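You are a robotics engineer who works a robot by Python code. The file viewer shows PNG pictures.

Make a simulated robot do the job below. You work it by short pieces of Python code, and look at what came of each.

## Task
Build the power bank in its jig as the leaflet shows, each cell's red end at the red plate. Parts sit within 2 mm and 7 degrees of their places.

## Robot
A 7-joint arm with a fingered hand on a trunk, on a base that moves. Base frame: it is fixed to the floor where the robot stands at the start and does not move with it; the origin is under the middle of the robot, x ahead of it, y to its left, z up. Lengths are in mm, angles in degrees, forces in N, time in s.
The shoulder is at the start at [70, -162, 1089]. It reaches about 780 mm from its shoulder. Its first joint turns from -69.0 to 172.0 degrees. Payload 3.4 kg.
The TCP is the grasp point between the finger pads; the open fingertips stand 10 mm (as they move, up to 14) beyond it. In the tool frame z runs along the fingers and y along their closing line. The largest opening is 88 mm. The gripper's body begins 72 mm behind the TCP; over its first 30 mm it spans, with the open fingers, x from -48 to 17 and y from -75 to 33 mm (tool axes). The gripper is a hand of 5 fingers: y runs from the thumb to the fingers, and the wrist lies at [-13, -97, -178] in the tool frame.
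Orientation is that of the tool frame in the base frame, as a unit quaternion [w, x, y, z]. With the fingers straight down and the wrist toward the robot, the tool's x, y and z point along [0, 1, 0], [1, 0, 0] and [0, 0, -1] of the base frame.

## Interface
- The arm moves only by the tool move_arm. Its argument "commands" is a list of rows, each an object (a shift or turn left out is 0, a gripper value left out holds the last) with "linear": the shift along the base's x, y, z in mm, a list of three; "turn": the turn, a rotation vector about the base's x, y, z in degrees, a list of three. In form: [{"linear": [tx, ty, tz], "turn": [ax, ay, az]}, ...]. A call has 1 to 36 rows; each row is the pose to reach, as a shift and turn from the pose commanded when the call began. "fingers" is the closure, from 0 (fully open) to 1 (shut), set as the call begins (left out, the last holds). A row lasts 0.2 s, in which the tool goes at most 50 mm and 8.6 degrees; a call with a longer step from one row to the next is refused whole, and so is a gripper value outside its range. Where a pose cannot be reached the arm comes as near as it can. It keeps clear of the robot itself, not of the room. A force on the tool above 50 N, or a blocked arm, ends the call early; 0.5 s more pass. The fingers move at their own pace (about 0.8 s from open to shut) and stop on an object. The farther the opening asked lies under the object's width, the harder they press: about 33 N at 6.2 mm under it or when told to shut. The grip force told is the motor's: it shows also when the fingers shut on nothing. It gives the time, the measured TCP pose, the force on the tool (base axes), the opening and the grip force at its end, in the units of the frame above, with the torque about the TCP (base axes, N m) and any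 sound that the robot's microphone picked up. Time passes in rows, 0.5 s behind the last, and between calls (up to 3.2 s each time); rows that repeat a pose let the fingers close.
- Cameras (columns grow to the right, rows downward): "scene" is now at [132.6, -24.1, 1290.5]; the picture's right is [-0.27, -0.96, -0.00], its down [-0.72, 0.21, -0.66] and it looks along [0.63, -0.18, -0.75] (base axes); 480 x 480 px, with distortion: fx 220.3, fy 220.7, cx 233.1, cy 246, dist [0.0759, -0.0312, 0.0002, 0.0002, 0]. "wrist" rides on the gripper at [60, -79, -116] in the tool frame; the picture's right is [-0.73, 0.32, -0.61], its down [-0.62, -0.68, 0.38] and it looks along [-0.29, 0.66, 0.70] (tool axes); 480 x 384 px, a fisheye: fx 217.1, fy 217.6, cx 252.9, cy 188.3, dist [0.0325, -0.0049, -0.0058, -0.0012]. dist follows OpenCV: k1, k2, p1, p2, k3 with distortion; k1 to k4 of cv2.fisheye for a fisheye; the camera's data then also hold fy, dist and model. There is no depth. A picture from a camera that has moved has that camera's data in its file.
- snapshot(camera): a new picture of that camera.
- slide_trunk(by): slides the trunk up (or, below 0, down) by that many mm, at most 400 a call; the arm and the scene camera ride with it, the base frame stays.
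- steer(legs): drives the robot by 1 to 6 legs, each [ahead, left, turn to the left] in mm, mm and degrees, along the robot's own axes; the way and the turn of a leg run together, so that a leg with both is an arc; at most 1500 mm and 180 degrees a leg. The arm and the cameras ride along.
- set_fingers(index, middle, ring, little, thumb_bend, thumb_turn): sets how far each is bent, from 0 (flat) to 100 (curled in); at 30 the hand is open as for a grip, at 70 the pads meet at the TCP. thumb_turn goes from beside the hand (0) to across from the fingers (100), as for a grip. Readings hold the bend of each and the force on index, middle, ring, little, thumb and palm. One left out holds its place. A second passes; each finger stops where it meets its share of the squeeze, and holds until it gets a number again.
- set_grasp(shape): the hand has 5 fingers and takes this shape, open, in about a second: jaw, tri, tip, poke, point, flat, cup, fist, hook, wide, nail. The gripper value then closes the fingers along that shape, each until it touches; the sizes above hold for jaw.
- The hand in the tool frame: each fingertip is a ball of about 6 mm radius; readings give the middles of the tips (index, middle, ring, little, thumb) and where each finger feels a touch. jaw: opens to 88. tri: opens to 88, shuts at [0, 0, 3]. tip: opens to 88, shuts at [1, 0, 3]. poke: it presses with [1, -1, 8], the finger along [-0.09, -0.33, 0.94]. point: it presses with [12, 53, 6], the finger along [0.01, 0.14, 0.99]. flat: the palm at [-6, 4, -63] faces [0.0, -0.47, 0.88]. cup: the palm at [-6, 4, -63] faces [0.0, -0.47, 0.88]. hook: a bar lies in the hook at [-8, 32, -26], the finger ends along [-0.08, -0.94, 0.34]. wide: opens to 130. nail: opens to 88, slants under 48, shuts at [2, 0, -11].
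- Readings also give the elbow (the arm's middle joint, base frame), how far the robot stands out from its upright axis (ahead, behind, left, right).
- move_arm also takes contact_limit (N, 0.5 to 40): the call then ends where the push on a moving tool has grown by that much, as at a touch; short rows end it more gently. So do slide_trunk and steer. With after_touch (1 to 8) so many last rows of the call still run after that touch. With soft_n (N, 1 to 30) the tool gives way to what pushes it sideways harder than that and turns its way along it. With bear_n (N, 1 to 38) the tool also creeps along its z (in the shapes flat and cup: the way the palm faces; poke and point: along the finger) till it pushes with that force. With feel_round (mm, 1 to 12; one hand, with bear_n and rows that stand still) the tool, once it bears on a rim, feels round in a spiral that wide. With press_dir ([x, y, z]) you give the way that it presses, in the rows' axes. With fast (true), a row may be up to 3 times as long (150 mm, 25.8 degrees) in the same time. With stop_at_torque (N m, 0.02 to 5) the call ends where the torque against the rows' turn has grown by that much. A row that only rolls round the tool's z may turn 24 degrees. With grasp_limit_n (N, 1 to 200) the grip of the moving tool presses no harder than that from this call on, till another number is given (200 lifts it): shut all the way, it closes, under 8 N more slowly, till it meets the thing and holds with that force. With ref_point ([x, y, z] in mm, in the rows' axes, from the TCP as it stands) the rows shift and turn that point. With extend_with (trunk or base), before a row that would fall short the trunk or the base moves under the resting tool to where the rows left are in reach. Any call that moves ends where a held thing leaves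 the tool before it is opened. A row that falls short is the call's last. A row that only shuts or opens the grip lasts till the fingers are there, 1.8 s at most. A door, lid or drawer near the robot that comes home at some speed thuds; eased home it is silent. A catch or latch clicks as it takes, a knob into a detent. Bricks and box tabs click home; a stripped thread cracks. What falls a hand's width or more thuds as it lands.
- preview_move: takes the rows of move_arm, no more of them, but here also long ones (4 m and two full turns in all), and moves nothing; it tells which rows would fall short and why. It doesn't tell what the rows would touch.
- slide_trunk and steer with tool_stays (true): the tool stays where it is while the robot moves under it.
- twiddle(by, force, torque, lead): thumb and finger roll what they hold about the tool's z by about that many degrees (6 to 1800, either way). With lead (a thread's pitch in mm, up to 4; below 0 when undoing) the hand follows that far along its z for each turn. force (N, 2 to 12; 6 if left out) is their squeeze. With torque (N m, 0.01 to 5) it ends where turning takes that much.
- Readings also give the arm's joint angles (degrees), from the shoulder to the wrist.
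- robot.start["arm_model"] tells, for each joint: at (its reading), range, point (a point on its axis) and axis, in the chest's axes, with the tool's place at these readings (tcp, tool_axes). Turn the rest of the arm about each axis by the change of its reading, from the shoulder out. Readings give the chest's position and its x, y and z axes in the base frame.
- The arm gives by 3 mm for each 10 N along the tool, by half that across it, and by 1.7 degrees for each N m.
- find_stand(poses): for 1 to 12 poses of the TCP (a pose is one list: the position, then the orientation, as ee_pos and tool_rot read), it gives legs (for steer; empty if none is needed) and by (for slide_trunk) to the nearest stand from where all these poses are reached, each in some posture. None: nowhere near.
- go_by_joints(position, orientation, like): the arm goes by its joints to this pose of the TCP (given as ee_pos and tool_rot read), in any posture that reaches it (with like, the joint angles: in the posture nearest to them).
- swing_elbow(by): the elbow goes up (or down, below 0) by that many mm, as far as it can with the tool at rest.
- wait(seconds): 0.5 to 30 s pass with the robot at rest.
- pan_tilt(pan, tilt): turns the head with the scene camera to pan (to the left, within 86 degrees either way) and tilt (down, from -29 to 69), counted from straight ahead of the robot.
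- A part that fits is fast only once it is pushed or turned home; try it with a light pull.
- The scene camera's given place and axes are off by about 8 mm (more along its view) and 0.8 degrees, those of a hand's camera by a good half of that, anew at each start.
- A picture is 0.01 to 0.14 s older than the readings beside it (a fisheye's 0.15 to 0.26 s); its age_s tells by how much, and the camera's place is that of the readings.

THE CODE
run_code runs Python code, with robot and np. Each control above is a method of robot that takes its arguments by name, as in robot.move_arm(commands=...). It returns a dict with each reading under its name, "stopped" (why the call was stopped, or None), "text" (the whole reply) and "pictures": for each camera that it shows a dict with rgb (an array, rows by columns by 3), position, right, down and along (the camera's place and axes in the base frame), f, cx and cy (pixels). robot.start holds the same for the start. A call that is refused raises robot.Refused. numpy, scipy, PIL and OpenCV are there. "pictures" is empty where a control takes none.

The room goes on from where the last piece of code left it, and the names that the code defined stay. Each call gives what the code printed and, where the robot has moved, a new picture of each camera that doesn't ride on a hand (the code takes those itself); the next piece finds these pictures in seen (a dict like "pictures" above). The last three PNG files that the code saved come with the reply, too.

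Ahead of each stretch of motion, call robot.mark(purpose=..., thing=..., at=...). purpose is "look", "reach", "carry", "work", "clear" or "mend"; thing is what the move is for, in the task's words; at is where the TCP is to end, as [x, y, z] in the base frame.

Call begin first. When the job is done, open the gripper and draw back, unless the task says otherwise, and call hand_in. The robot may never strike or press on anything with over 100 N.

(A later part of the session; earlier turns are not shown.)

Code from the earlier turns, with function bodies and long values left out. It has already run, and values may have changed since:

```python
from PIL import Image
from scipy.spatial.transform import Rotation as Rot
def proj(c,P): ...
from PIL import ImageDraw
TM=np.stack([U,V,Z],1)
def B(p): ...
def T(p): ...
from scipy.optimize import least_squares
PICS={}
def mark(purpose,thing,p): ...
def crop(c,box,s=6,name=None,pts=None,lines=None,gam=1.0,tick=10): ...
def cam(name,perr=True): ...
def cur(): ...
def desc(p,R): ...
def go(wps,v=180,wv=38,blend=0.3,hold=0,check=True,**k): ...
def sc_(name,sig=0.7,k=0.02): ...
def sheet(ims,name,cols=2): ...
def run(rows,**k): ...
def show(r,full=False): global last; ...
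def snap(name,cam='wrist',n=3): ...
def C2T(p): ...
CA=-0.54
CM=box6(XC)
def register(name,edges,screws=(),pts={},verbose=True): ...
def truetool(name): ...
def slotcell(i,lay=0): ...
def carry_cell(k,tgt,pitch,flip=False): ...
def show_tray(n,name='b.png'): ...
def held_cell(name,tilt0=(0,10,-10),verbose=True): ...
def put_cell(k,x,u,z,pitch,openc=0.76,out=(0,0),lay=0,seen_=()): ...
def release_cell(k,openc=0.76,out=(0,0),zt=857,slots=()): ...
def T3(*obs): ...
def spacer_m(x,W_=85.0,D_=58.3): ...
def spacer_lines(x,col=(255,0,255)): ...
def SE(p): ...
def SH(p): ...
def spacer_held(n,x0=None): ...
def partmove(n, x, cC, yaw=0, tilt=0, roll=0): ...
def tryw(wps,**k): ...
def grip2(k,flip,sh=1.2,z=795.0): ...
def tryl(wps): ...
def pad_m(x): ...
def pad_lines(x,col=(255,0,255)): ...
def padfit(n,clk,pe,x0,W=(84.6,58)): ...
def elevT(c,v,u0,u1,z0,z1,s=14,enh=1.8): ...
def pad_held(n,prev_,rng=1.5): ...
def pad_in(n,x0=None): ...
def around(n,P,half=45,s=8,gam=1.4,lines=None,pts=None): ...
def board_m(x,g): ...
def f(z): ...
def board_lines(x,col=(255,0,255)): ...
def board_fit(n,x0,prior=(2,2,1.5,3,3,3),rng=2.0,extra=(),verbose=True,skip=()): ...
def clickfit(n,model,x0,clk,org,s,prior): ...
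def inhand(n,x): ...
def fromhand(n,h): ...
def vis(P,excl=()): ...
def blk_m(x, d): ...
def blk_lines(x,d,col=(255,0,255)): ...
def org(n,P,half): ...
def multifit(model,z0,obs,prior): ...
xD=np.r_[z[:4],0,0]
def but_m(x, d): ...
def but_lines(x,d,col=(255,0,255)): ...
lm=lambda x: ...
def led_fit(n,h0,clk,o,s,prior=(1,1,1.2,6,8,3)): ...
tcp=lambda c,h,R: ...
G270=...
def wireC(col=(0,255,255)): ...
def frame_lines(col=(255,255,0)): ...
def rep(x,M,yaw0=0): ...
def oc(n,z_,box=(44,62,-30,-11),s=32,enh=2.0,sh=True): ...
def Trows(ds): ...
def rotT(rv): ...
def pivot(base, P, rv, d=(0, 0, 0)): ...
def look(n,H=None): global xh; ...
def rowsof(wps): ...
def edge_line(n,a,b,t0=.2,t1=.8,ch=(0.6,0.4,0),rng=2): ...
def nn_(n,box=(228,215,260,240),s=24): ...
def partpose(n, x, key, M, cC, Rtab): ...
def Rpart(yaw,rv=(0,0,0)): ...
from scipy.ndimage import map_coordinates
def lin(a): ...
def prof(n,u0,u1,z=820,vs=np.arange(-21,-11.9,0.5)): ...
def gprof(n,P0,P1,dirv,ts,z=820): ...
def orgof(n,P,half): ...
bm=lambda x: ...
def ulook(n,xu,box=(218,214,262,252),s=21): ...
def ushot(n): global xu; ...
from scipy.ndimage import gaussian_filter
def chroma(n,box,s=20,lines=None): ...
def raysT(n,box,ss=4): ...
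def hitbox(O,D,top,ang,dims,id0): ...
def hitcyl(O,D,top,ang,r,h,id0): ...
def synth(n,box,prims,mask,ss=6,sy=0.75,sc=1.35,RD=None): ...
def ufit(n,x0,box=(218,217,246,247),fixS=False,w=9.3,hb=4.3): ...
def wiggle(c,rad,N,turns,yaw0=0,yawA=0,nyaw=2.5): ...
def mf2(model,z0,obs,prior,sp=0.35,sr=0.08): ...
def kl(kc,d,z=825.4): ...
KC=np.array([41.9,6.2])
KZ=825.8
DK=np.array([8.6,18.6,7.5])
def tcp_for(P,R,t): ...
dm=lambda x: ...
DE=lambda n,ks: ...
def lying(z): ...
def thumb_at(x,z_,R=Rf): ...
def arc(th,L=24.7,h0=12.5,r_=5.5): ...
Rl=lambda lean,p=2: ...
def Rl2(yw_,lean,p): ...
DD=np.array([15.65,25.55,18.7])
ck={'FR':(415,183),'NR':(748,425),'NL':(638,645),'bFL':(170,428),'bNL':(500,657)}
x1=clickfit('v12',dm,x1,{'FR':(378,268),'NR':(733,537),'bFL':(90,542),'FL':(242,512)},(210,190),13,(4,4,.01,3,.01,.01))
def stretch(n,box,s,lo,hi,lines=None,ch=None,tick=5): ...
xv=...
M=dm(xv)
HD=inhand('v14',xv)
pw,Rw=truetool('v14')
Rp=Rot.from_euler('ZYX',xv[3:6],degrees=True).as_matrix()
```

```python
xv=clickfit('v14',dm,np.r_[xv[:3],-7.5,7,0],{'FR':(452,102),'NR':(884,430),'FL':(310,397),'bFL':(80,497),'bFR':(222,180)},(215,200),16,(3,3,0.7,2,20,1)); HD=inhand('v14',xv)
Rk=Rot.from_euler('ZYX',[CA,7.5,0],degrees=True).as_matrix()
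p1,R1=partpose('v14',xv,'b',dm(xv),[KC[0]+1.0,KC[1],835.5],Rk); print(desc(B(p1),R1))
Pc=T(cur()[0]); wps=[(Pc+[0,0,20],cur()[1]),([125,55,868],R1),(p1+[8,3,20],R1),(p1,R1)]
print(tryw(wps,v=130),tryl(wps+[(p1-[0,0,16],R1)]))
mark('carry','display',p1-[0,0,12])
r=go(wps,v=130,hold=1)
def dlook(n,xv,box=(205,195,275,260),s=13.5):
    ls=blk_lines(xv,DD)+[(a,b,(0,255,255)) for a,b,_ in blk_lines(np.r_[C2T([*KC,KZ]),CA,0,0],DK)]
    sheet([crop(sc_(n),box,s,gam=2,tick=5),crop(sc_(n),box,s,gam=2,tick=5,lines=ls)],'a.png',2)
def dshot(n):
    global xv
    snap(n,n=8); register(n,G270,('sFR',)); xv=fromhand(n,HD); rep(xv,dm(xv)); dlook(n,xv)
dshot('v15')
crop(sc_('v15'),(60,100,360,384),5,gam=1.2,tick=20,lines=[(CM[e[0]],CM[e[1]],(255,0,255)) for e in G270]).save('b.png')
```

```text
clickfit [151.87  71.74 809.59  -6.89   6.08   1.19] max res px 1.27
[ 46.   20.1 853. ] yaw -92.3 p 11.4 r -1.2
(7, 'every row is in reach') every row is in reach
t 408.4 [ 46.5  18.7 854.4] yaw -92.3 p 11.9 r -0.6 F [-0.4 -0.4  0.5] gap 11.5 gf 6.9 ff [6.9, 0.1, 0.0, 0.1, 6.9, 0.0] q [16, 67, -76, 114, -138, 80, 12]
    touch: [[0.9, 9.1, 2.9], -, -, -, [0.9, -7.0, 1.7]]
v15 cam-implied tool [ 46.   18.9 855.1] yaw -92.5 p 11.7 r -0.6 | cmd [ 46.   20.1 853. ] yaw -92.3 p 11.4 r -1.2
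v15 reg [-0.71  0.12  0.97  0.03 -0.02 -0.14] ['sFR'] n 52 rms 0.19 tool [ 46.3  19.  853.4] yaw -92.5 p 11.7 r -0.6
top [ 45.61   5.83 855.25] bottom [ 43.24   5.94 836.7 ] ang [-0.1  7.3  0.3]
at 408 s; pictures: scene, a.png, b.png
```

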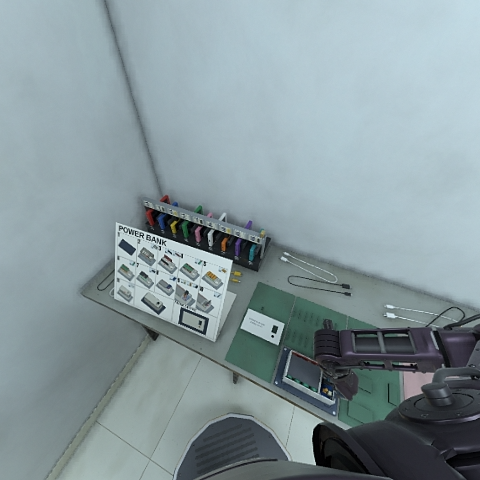

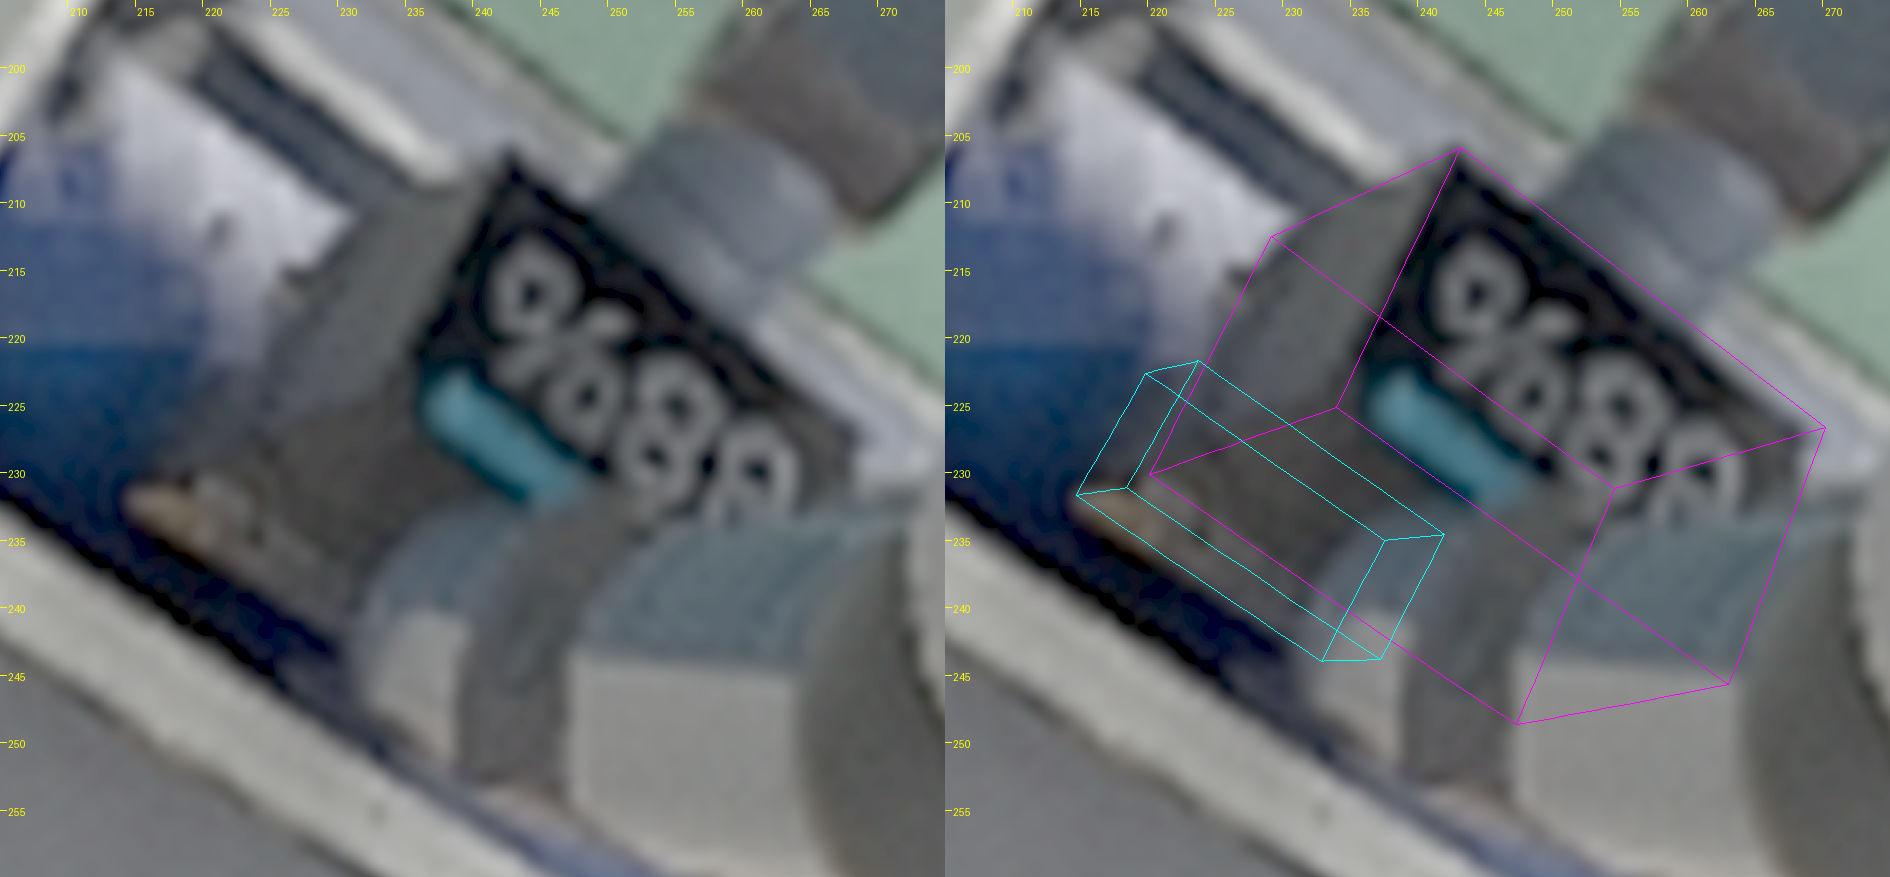

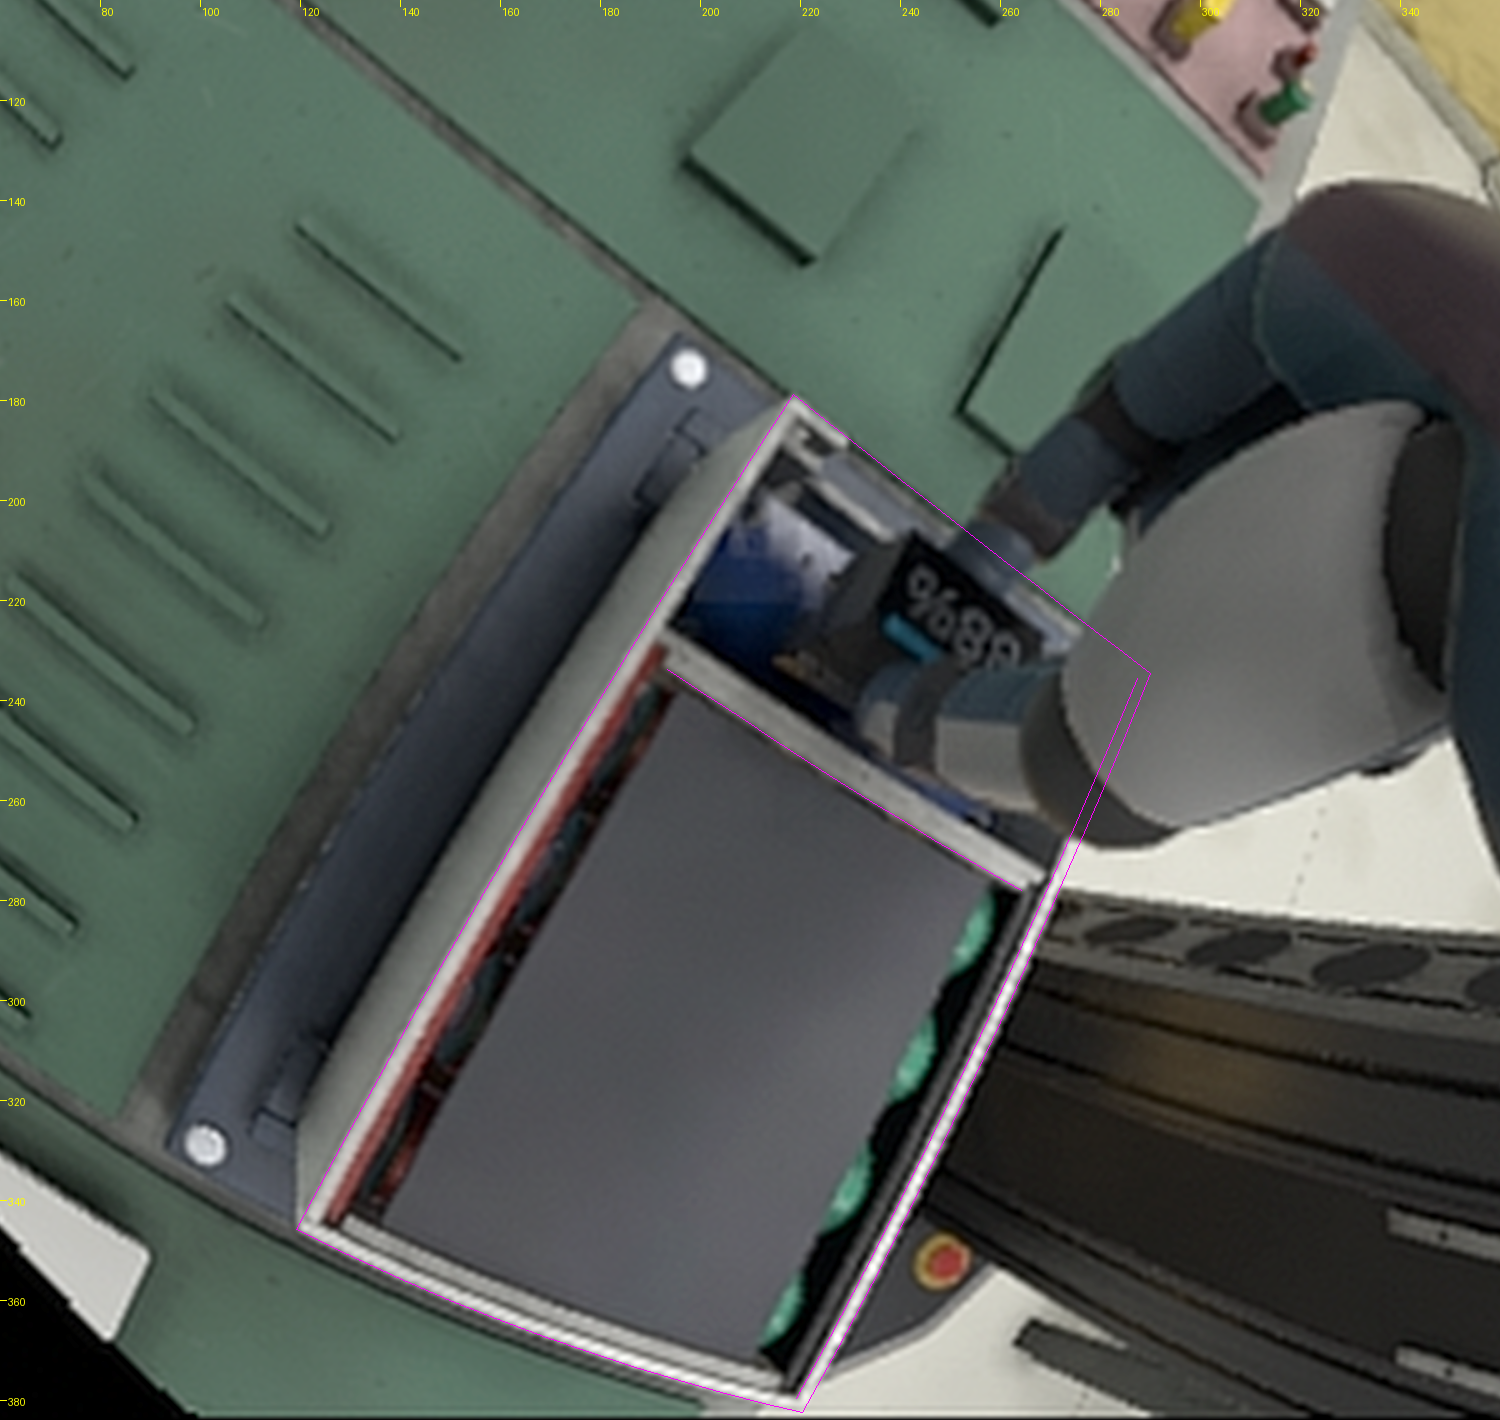

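```python
n0='pd3'
xt=np.r_[xD[:2],802.2,xD[3],0,0]
ed=DE(n0,[('FR','NR',{}),('NR','NL',{'n':8}),('FL','FR',{'n':8}),('FL','NL',{'pol':0})])
def topview(n,x,s=8,m=3):
    R=Rot.from_euler('ZYX',x[3:6],degrees=True).as_matrix(); a=(np.arange(int((DD[0]+2*m)*s))+.5)/s-DD[0]/2-m; b=DD[1]/2+m-(np.arange(int((DD[1]+2*m)*s))+.5)/s
    X,Y=np.meshgrid(a,b); P=x[:3]+np.stack([X,Y,0*X],-1)@R.T; uv=proj(cam(n),B(P.reshape(-1,3))); raw=PICS[n]['raw']
    return np.dstack([map_coordinates(raw[...,k],[uv[:,1],uv[:,0]],order=3,mode='nearest').reshape(X.shape) for k in range(3)])
def tv(n,x,s=20):
    im=Image.fromarray((255*np.clip(topview(n,x,s)/255,0,1)**(1/1.7)).astype(np.uint8)); d=ImageDraw.Draw(im); d.rectangle([3*s,3*s,(3+DD[0])*s,(3+DD[1])*s],outline=(255,0,255)); d.text((5,5),n,fill=(255,0,0)); return im
x10=clickfit('v10',dm,np.r_[152.5,71.2,808.7,-8.8,0,0],ck,(196,198),13,(3,3,.01,3,.01,.01))
sheet([tv('pd3',xt),tv('pd9',xt),tv('v10',x10),tv('v15',xv)],'a.png',4)
stretch('v15',(210,200,275,250),15,0,80).save('b.png')
```

```text
clickfit [152.48  71.25 808.7   -8.75  -0.    -0.  ] max res px 0.6
at 408 s; pictures: a.png, b.png
```

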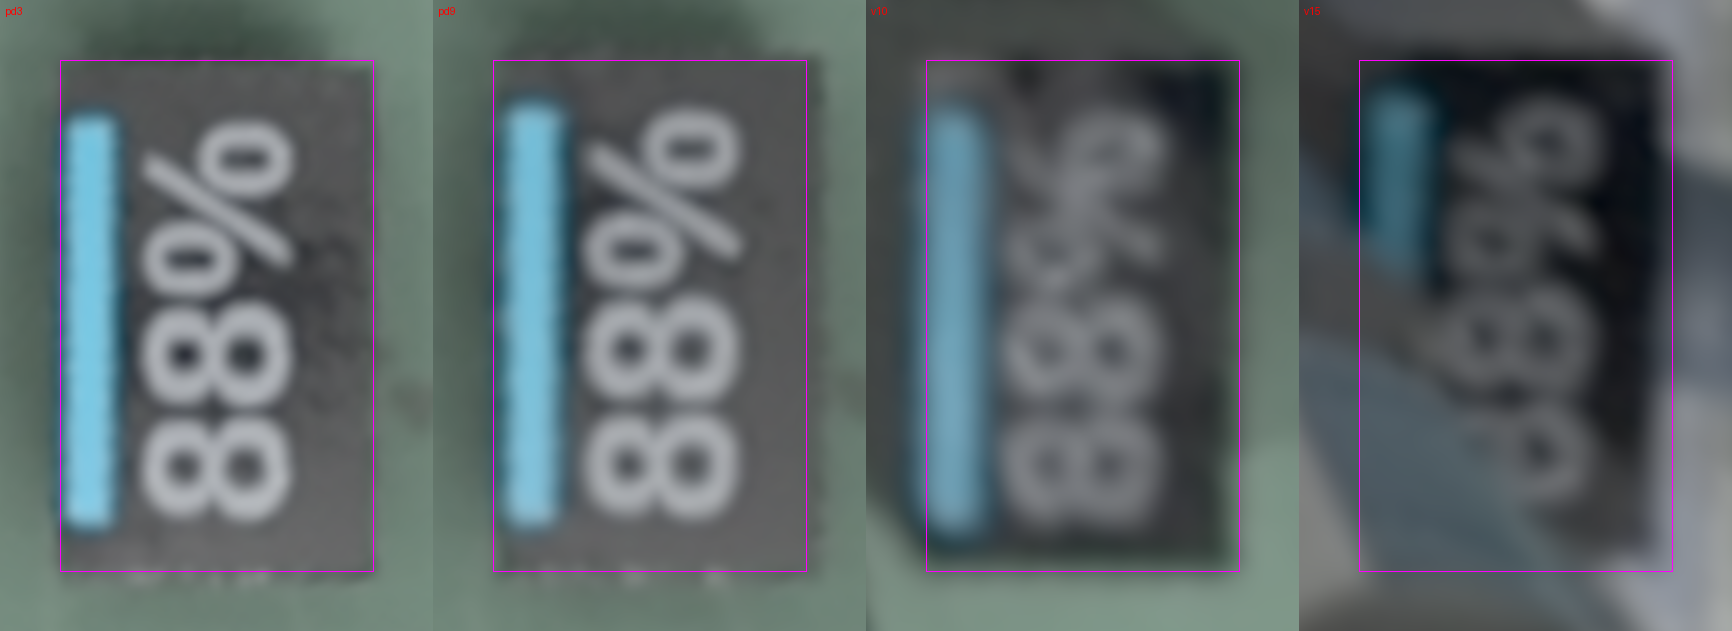

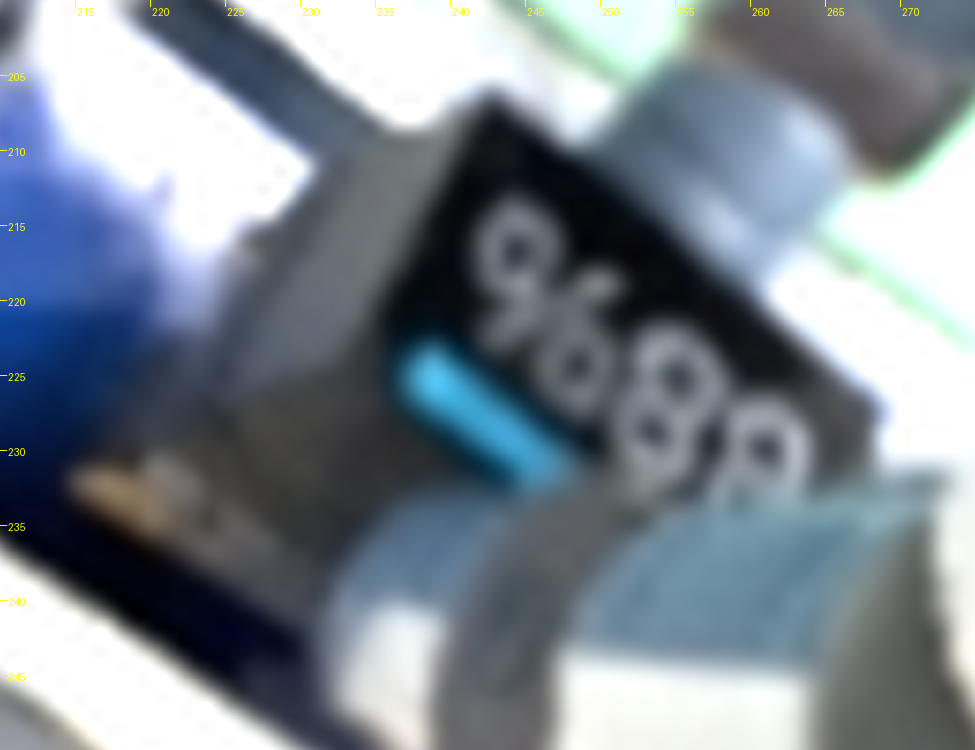

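```python
TEX=topview('pd3',xt+[0.02,-0.05,0,0,0,0],8,3)@np.array([.2,.5,.3]); TEXb=gaussian_filter(TEX,8*0.42)
def texfit(n,x0,clk,o,s,prior,maskf):
    c=cam(n); raw=PICS[n]['raw']@np.array([.2,.5,.3])
    a=np.arange(-7.3,5.6,0.5); b=np.arange(-11.8,11.9,0.5); X,Y=np.meshgrid(a,b); L=np.stack([X,Y,0*X],-1).reshape(-1,3)
    R=Rot.from_euler('ZYX',x0[3:6],degrees=True).as_matrix(); uv=proj(c,B(x0[:3]+L@R.T)); L=L[maskf(uv)]
    t=map_coordinates(TEXb,[(DD[1]/2+3-L[:,1])*8-.5,(L[:,0]+DD[0]/2+3)*8-.5],order=1)
    A=np.stack([np.ones(len(L)),L[:,0],L[:,1],t,t*L[:,0]/8,t*L[:,1]/12],1); Pi=np.linalg.pinv(A)
    def f(x):
        R=Rot.from_euler('ZYX',x[3:6],degrees=True).as_matrix(); uv=proj(c,B(x[:3]+L@R.T)); g=map_coordinates(raw,[uv[:,1],uv[:,0]],order=3); M=dm(x)
        return np.concatenate([(g-A@(Pi@g))/12]+[(proj(c,B(M[k]))[0]-(np.array(o)+np.array(q)/s))/0.5 for k,q in clk.items()]+[(x-x0)/np.array(prior)])
    r_=least_squares(f,x0,diff_step=None,x_scale=[1,1,1,3,3,3],loss='soft_l1'); print(n,r_.x.round(2),'tex rms',(12*np.sqrt(np.mean(r_.fun[:len(L)]**2))).round(1),'clicks',(r_.fun[len(L):-6]*.5).round(1)); return r_.x
mk=lambda uv:uv[:,1]<231.0
x10b=texfit('v10',x10,{'bFL':(170,428),'bNL':(500,657)},(196,198),13,(3,3,3,5,10,10),lambda uv:uv[:,1]<300)
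x14=texfit('v14',fromhand('v14',HD),{'bFL':(80,497),'bFR':(222,180)},(215,200),16,(3,3,1,5,10,10),mk)
x15=texfit('v15',xv+[.4,1,0,0,2,-2],{'bFL':(168,440),'bFR':(305,175)},(210,200),15,(3,3,1,5,10,10),mk); rep(x15,dm(x15))
for n,x in (('v14',x14),('v15',x15)): h=inhand(n,x); print(n,h[0].round(2),(h[0]+h[1]@[0,0,-DD[2]]).round(2))
dlook('v15',x15)
```

```text
v10 [152.15  71.92 809.9   -8.59  -1.34   1.3 ] tex rms 7.3 clicks [-0.5 -0.3 -1.1 -0.9]
v14 [152.04  72.26 810.1   -7.42   7.66  -0.15] tex rms 3.2 clicks [ 0.  -0.8  0.   1.6]
v15 [ 48.57  19.54 853.67  -3.78   6.82  -2.14] tex rms 3.5 clicks [-1.  -0.6 -0.3  0.4]
top [ 46.36   5.87 853.67] bottom [ 44.11   5.3  835.12] ang [-3.2  6.8 -2.1]
v14 [ 1.13  1.07 -2.67] [ 0.92  2.02 16.  ]
v15 [ 0.67  2.13 -0.77] [ 0.21  3.72 17.86]
at 408 s; pictures: a.png
```

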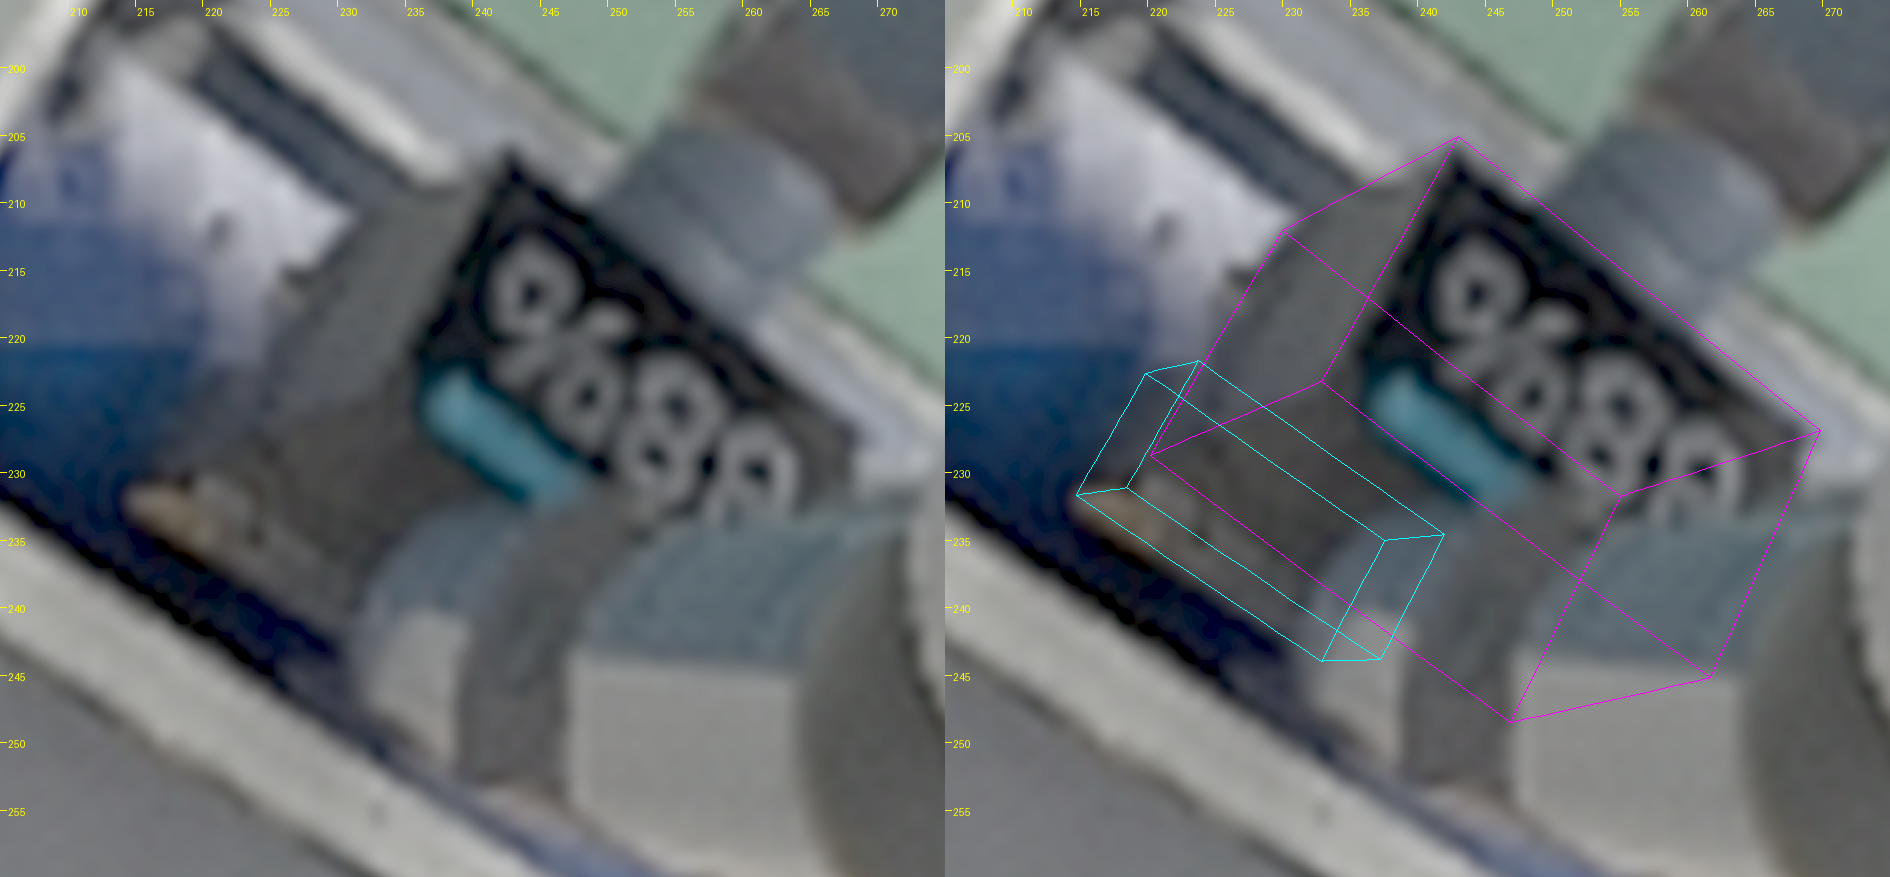

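```python
xv=clickfit('v15',dm,(xv+x15)/2,{'FR':(492,92),'NR':(890,405),'FL':(362,362),'bFL':(168,440),'bFR':(305,175)},(210,200),15,(3,3,0.5,3,5,4)); rep(xv,dm(xv)); HD=inhand('v15',xv)
Rk=Rot.from_euler('ZYX',[CA,7.5,xv[5]*0.4],degrees=True).as_matrix()
p1,R1=partpose('v15',xv,'b',dm(xv),[KC[0]+1.0,KC[1],829],Rk); print(desc(B(p1),R1))
r=go([(p1+[0,0,2],R1),(p1,R1)],v=30)
mark('work','display',p1-[0,0,5])
r=run(Trows([[0,0,-z_] for z_ in np.arange(1,9.1,1)]),contact_limit=1.5)
dshot('v16')
```

```text
clickfit [ 48.36  19.13 854.08  -2.     6.21  -0.57] max res px 0.89
top [ 46.16   5.47 854.08] bottom [ 44.13   5.33 835.49] ang [-1.5  6.2 -0.6]
[ 45.2  20.8 846.5] yaw -90.8 p 12.7 r -0.9
t 409.3 [ 44.9  19.5 848.6] yaw -91.1 p 12.6 r -0.5 F [ 0.1  0.1 -0.4] gap 11.5 gf 7.2 ff [6.9, 0.1, 0.0, 0.0, 6.9, 0.0] q [20, 67, -83, 113, -138, 76, 12]
    touch: [[1.0, 9.3, 3.0], -, -, -, [0.9, -6.6, 2.5]]
t 411.0 [ 44.5  21.9 843.5] yaw -91.1 p 12.6 r -0.6 F [-0.2 -0.5  1.5] gap 11.6 gf 6.9 ff [7.4, 0.0, 0.0, 0.0, 7.4, 0.1] q [20, 66, -83, 112, -138, 76, 12]
    touch: [[1.0, 9.0, 2.9], -, -, -, [0.7, -6.4, 1.4]]
    stopped in row 6: the force on the tool changed by as much as was asked; the commanded pose now lies on the row's line, as far along as the tool got
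    cmd [ 45.2  20.9 842.6] yaw -90.8 p 12.7 r -0.9
v16 cam-implied tool [ 46.   20.1 844.5] yaw -91.2 p 12.6 r -0.6 | cmd [ 45.2  20.9 842.6] yaw -90.8 p 12.7 r -0.9
v16 reg [-0.26  0.55  0.42  0.05 -0.01 -0.08] ['sFR'] n 47 rms 0.16 tool [ 44.7  20.8 843.2] yaw -91.2 p 12.6 r -0.6
top [ 44.6    7.32 843.91] bottom [ 42.32   7.14 825.35] ang [-0.2  7.  -0.6]
at 411 s; pictures: scene, a.png
```

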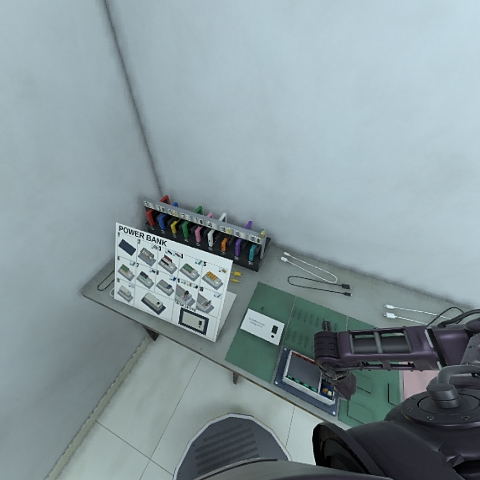

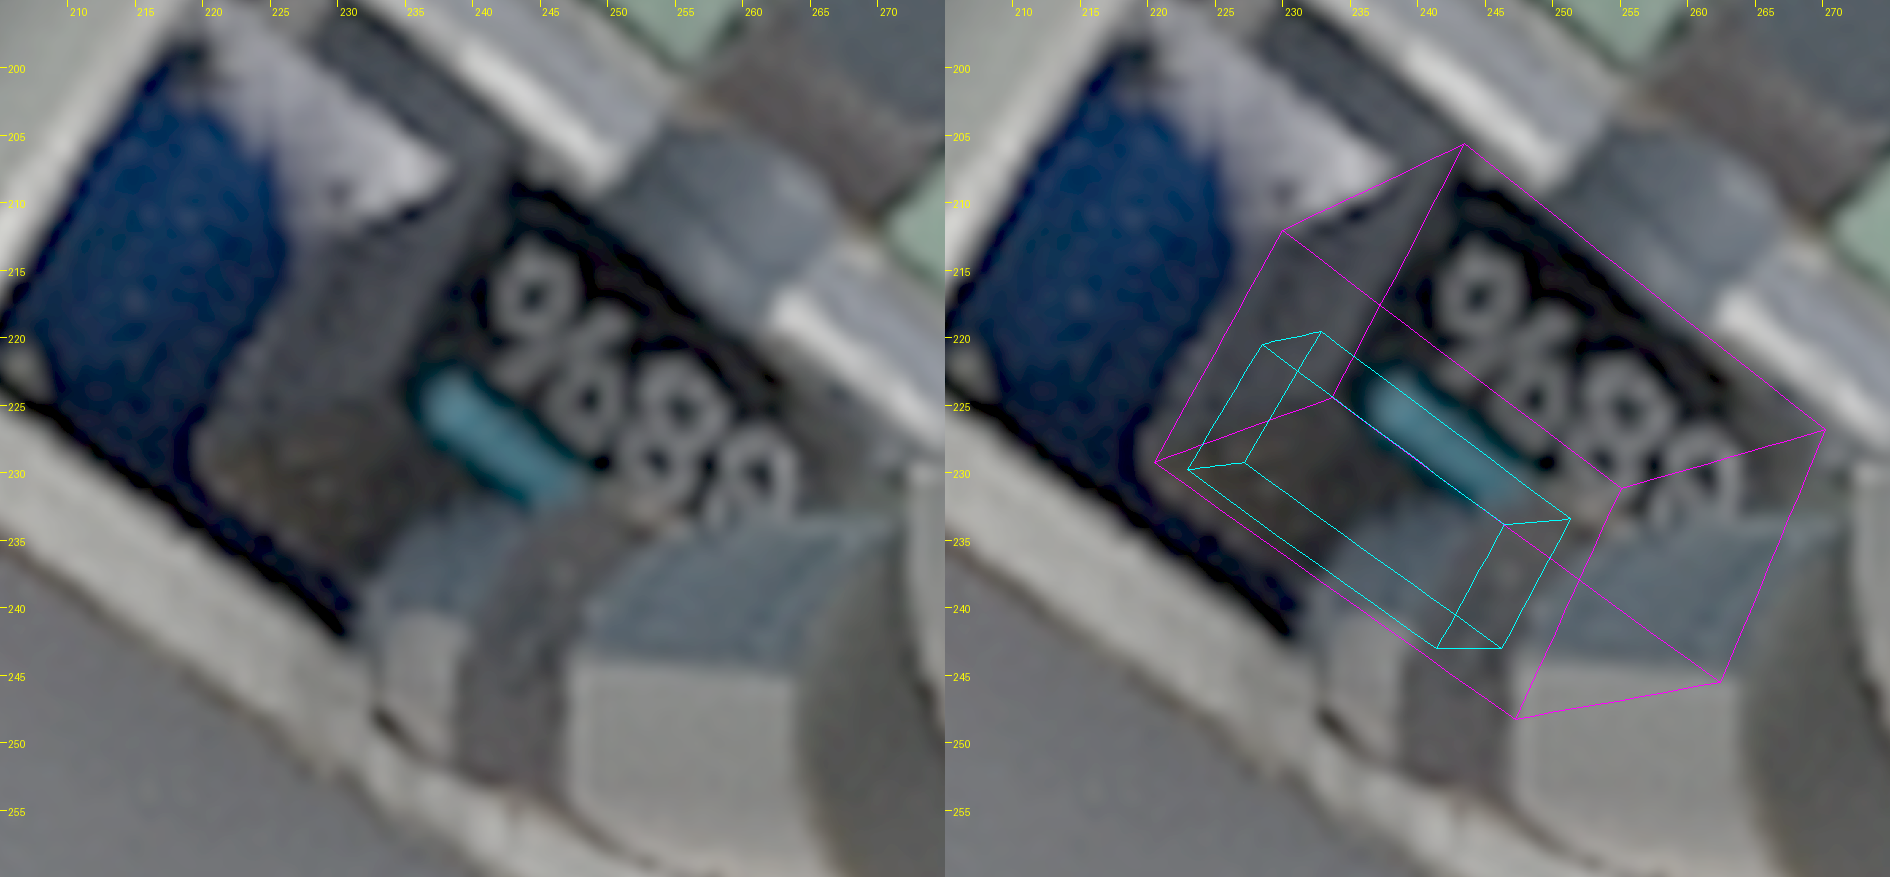

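```python
stretch('v16',(210,200,275,250),15,0,70).save('b.png')
x16=texfit('v16',xv,{'bFL':(133,440),'bFR':(268,195)},(210,200),15,(3,3,0.6,2,10,10),mk); rep(x16,dm(x16)); dlook('v16',x16)
```

```text
v16 [ 46.47  21.78 844.63  -2.44   9.02  -1.52] tex rms 3.2 clicks [ 0.9 -0.1  1.5 -0.5]
top [ 44.25   8.09 844.63] bottom [ 41.3    7.7  826.17] ang [-1.9  9.  -1.5]
at 411 s; pictures: b.png, a.png
```

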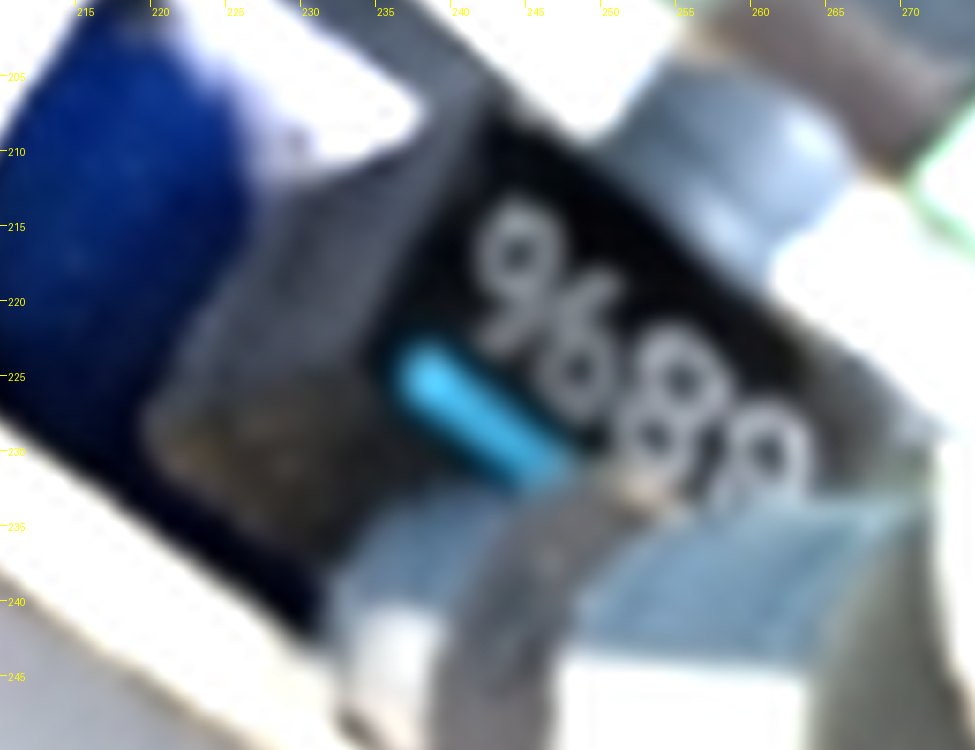

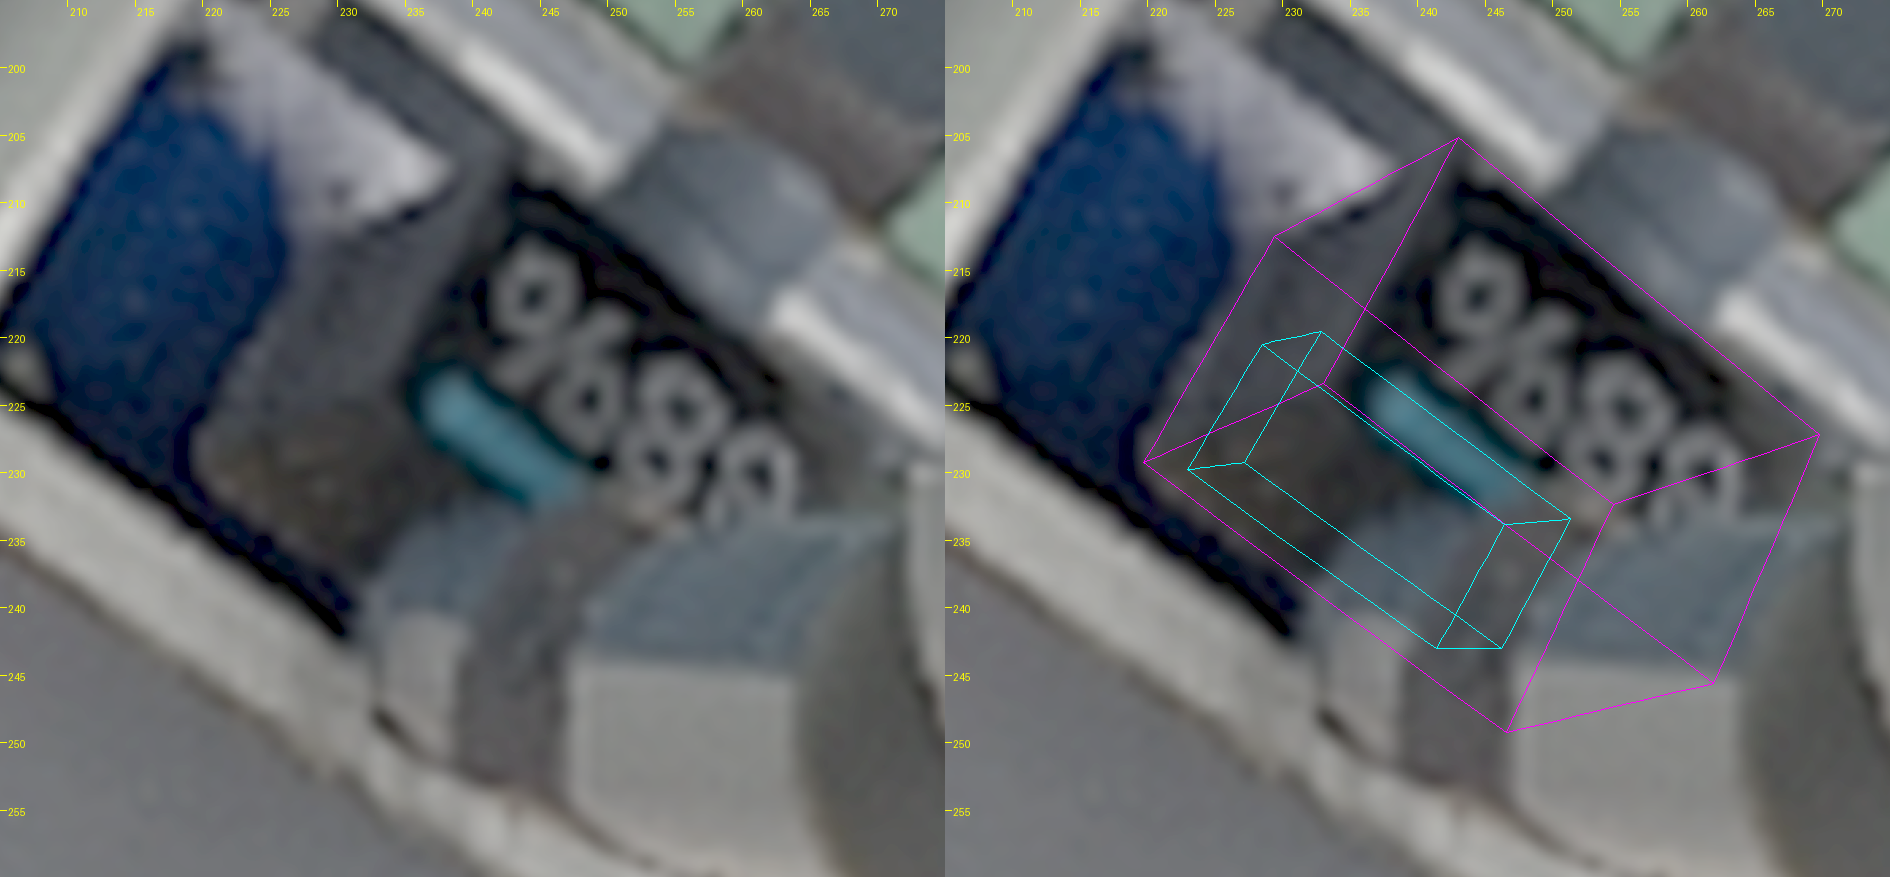

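```python
HD=inhand('v16',x16)
pts=[(0.8,-0.6),(1.6,-1.2),(2.2,-1.8),(2.3,-2.4),(2.2,-3.0),(2.0,-2.4),(1.8,-1.8),(1.6,-1.2),(1.3,-1.4),(1.0,-2.0),(0.7,-2.5),(0.4,-2.0),(0.1,-1.5),(0,-1.8),(0.3,-1.8),(0.3,-1.8)]
yws=[0.5,1,1.5,1.5,1.5,2.5,2.5,1.5,0.5,-0.3,0.5,1.5,2.3,1.5,1,1]
rows=[{'linear':(TM@np.array([a,b,0])).round(3).tolist(),'turn':[0,0,y]} for (a,b),y in zip(pts,yws)]
r=run(rows,bear_n=1.6,press_dir=[0,0,-1]); print(last['fingertips'])
dshot('v17'); stretch('v17',(210,200,275,250),15,0,70).save('b.png')
```

```text
t 414.4 [ 45.7  19.5 840.2] yaw -89.6 p 13.1 r -0.8 F [3.  0.1 2. ] gap 11.5 gf 7.3 ff [8.3, 0.0, 0.1, 0.1, 10.8, 0.0] q [20, 66, -83, 111, -140, 75, 11]
    touch: [[1.1, 9.9, 3.1], -, -, -, [1.9, -8.4, 4.6]]
    cmd [ 45.3  18.7 838.7] yaw -89.8 p 12.7 r -0.9
[[0.3, 12.8, 2.6], [-6.8, -1.5, -48.9], [-20.8, -4.0, -55.4], [-30.6, -4.3, -59.1], [1.1, -10.8, 2.4]]
v17 cam-implied tool [ 44.8  18.9 840.6] yaw -89.6 p 13.1 r -0.8 | cmd [ 45.3  18.7 838.7] yaw -89.8 p 12.7 r -0.9
v17 reg [ 0.07 -0.14  0.56  0.02 -0.03 -0.12] ['sFR'] n 49 rms 0.22 tool [ 45.7  19.  839.9] yaw -89.7 p 13.1 r -0.8
top [ 45.17   6.37 841.27] bottom [ 42.08   5.83 822.84] ang [-0.4  9.5 -1.7]
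at 414 s; pictures: scene, a.png, b.png
```

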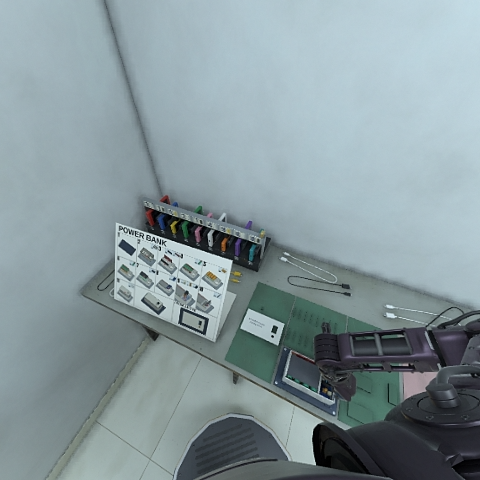

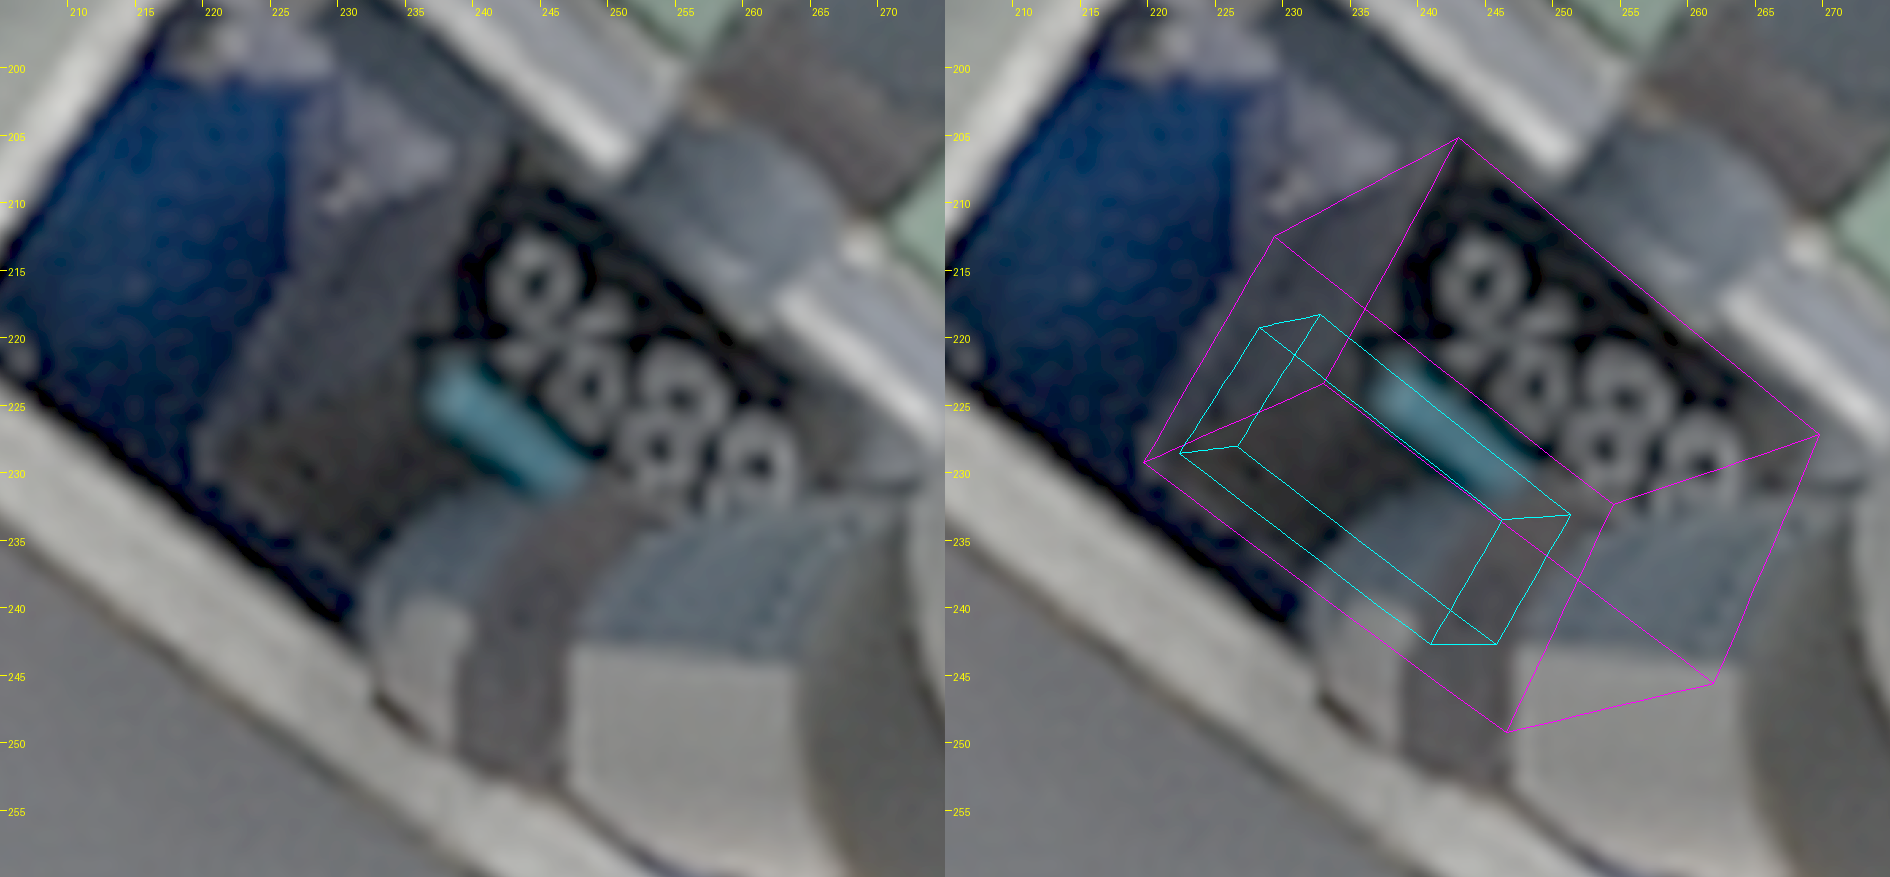

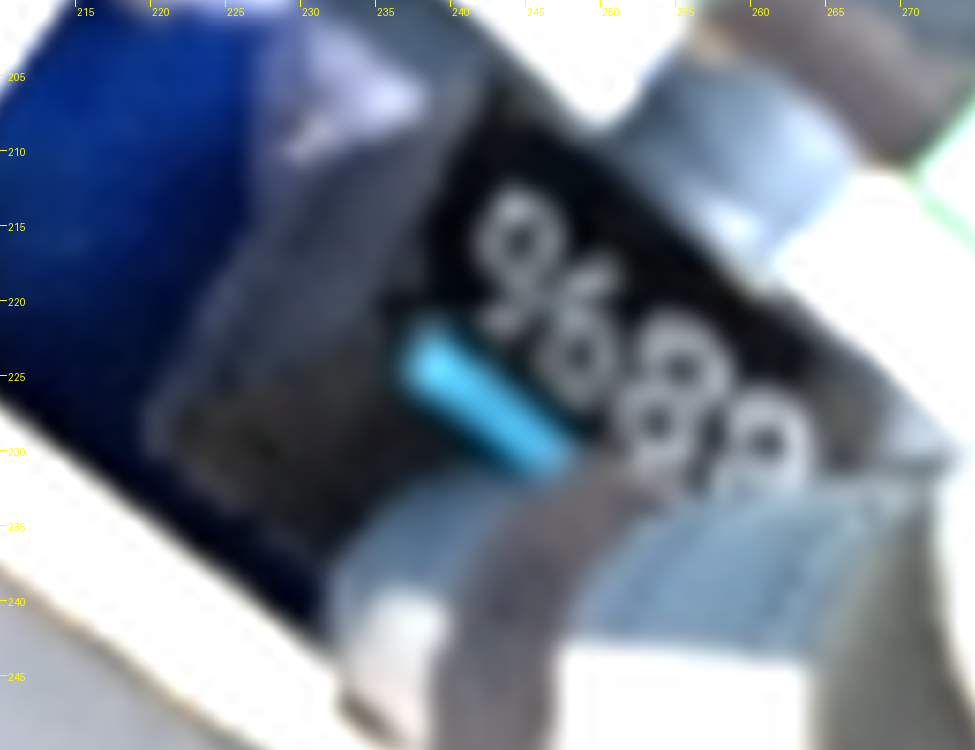

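```python
print(last['bend'])
mark('clear','display',T(cur()[0]))
r=robot.set_fingers(index=last['bend'][0]-8); show(r); print(last['fingertips'],last['bend'])
xseatD=np.r_[C2T([*KC,837.0]),CA,0,0]
snap('v18',n=6); register('v18',G270,('sFR',)); dlook('v18',xseatD)
```

```text
[63.0, 100.0, 100.0, 100.0, 66.0, 100.0]
t 415.5 [ 45.1  19.6 840. ] yaw -90.2 p 12.8 r -0.5 F [0.9 0.2 0. ] gap 15.0 gf 0.3 ff [0.0, 0.1, 0.1, 0.1, 0.9, 0.0] q [20, 66, -83, 111, -139, 76, 12]
    mean force: [-0.17, -1.22, 0.95]
    touch: [-, -, -, -, [2.9, -11.0, 7.6]]
[[-1.3, 19.5, 4.1], [-6.8, -1.5, -48.9], [-20.8, -4.0, -55.4], [-30.4, -3.9, -59.7], [1.3, -10.5, 2.4]] [56.0, 100.0, 100.0, 100.0, 67.0, 100.0]
v18 cam-implied tool [ 45.5  18.3 840.9] yaw -90.1 p 12.8 r -0.6 | cmd [ 45.3  18.7 838.7] yaw -89.8 p 12.7 r -0.9
v18 reg [-0.44  0.21  0.36  0.04 -0.02 -0.08] ['sFR'] n 49 rms 0.16 tool [ 45.   19.  839.7] yaw -90.2 p 12.8 r -0.5
at 416 s; pictures: scene, a.png
```

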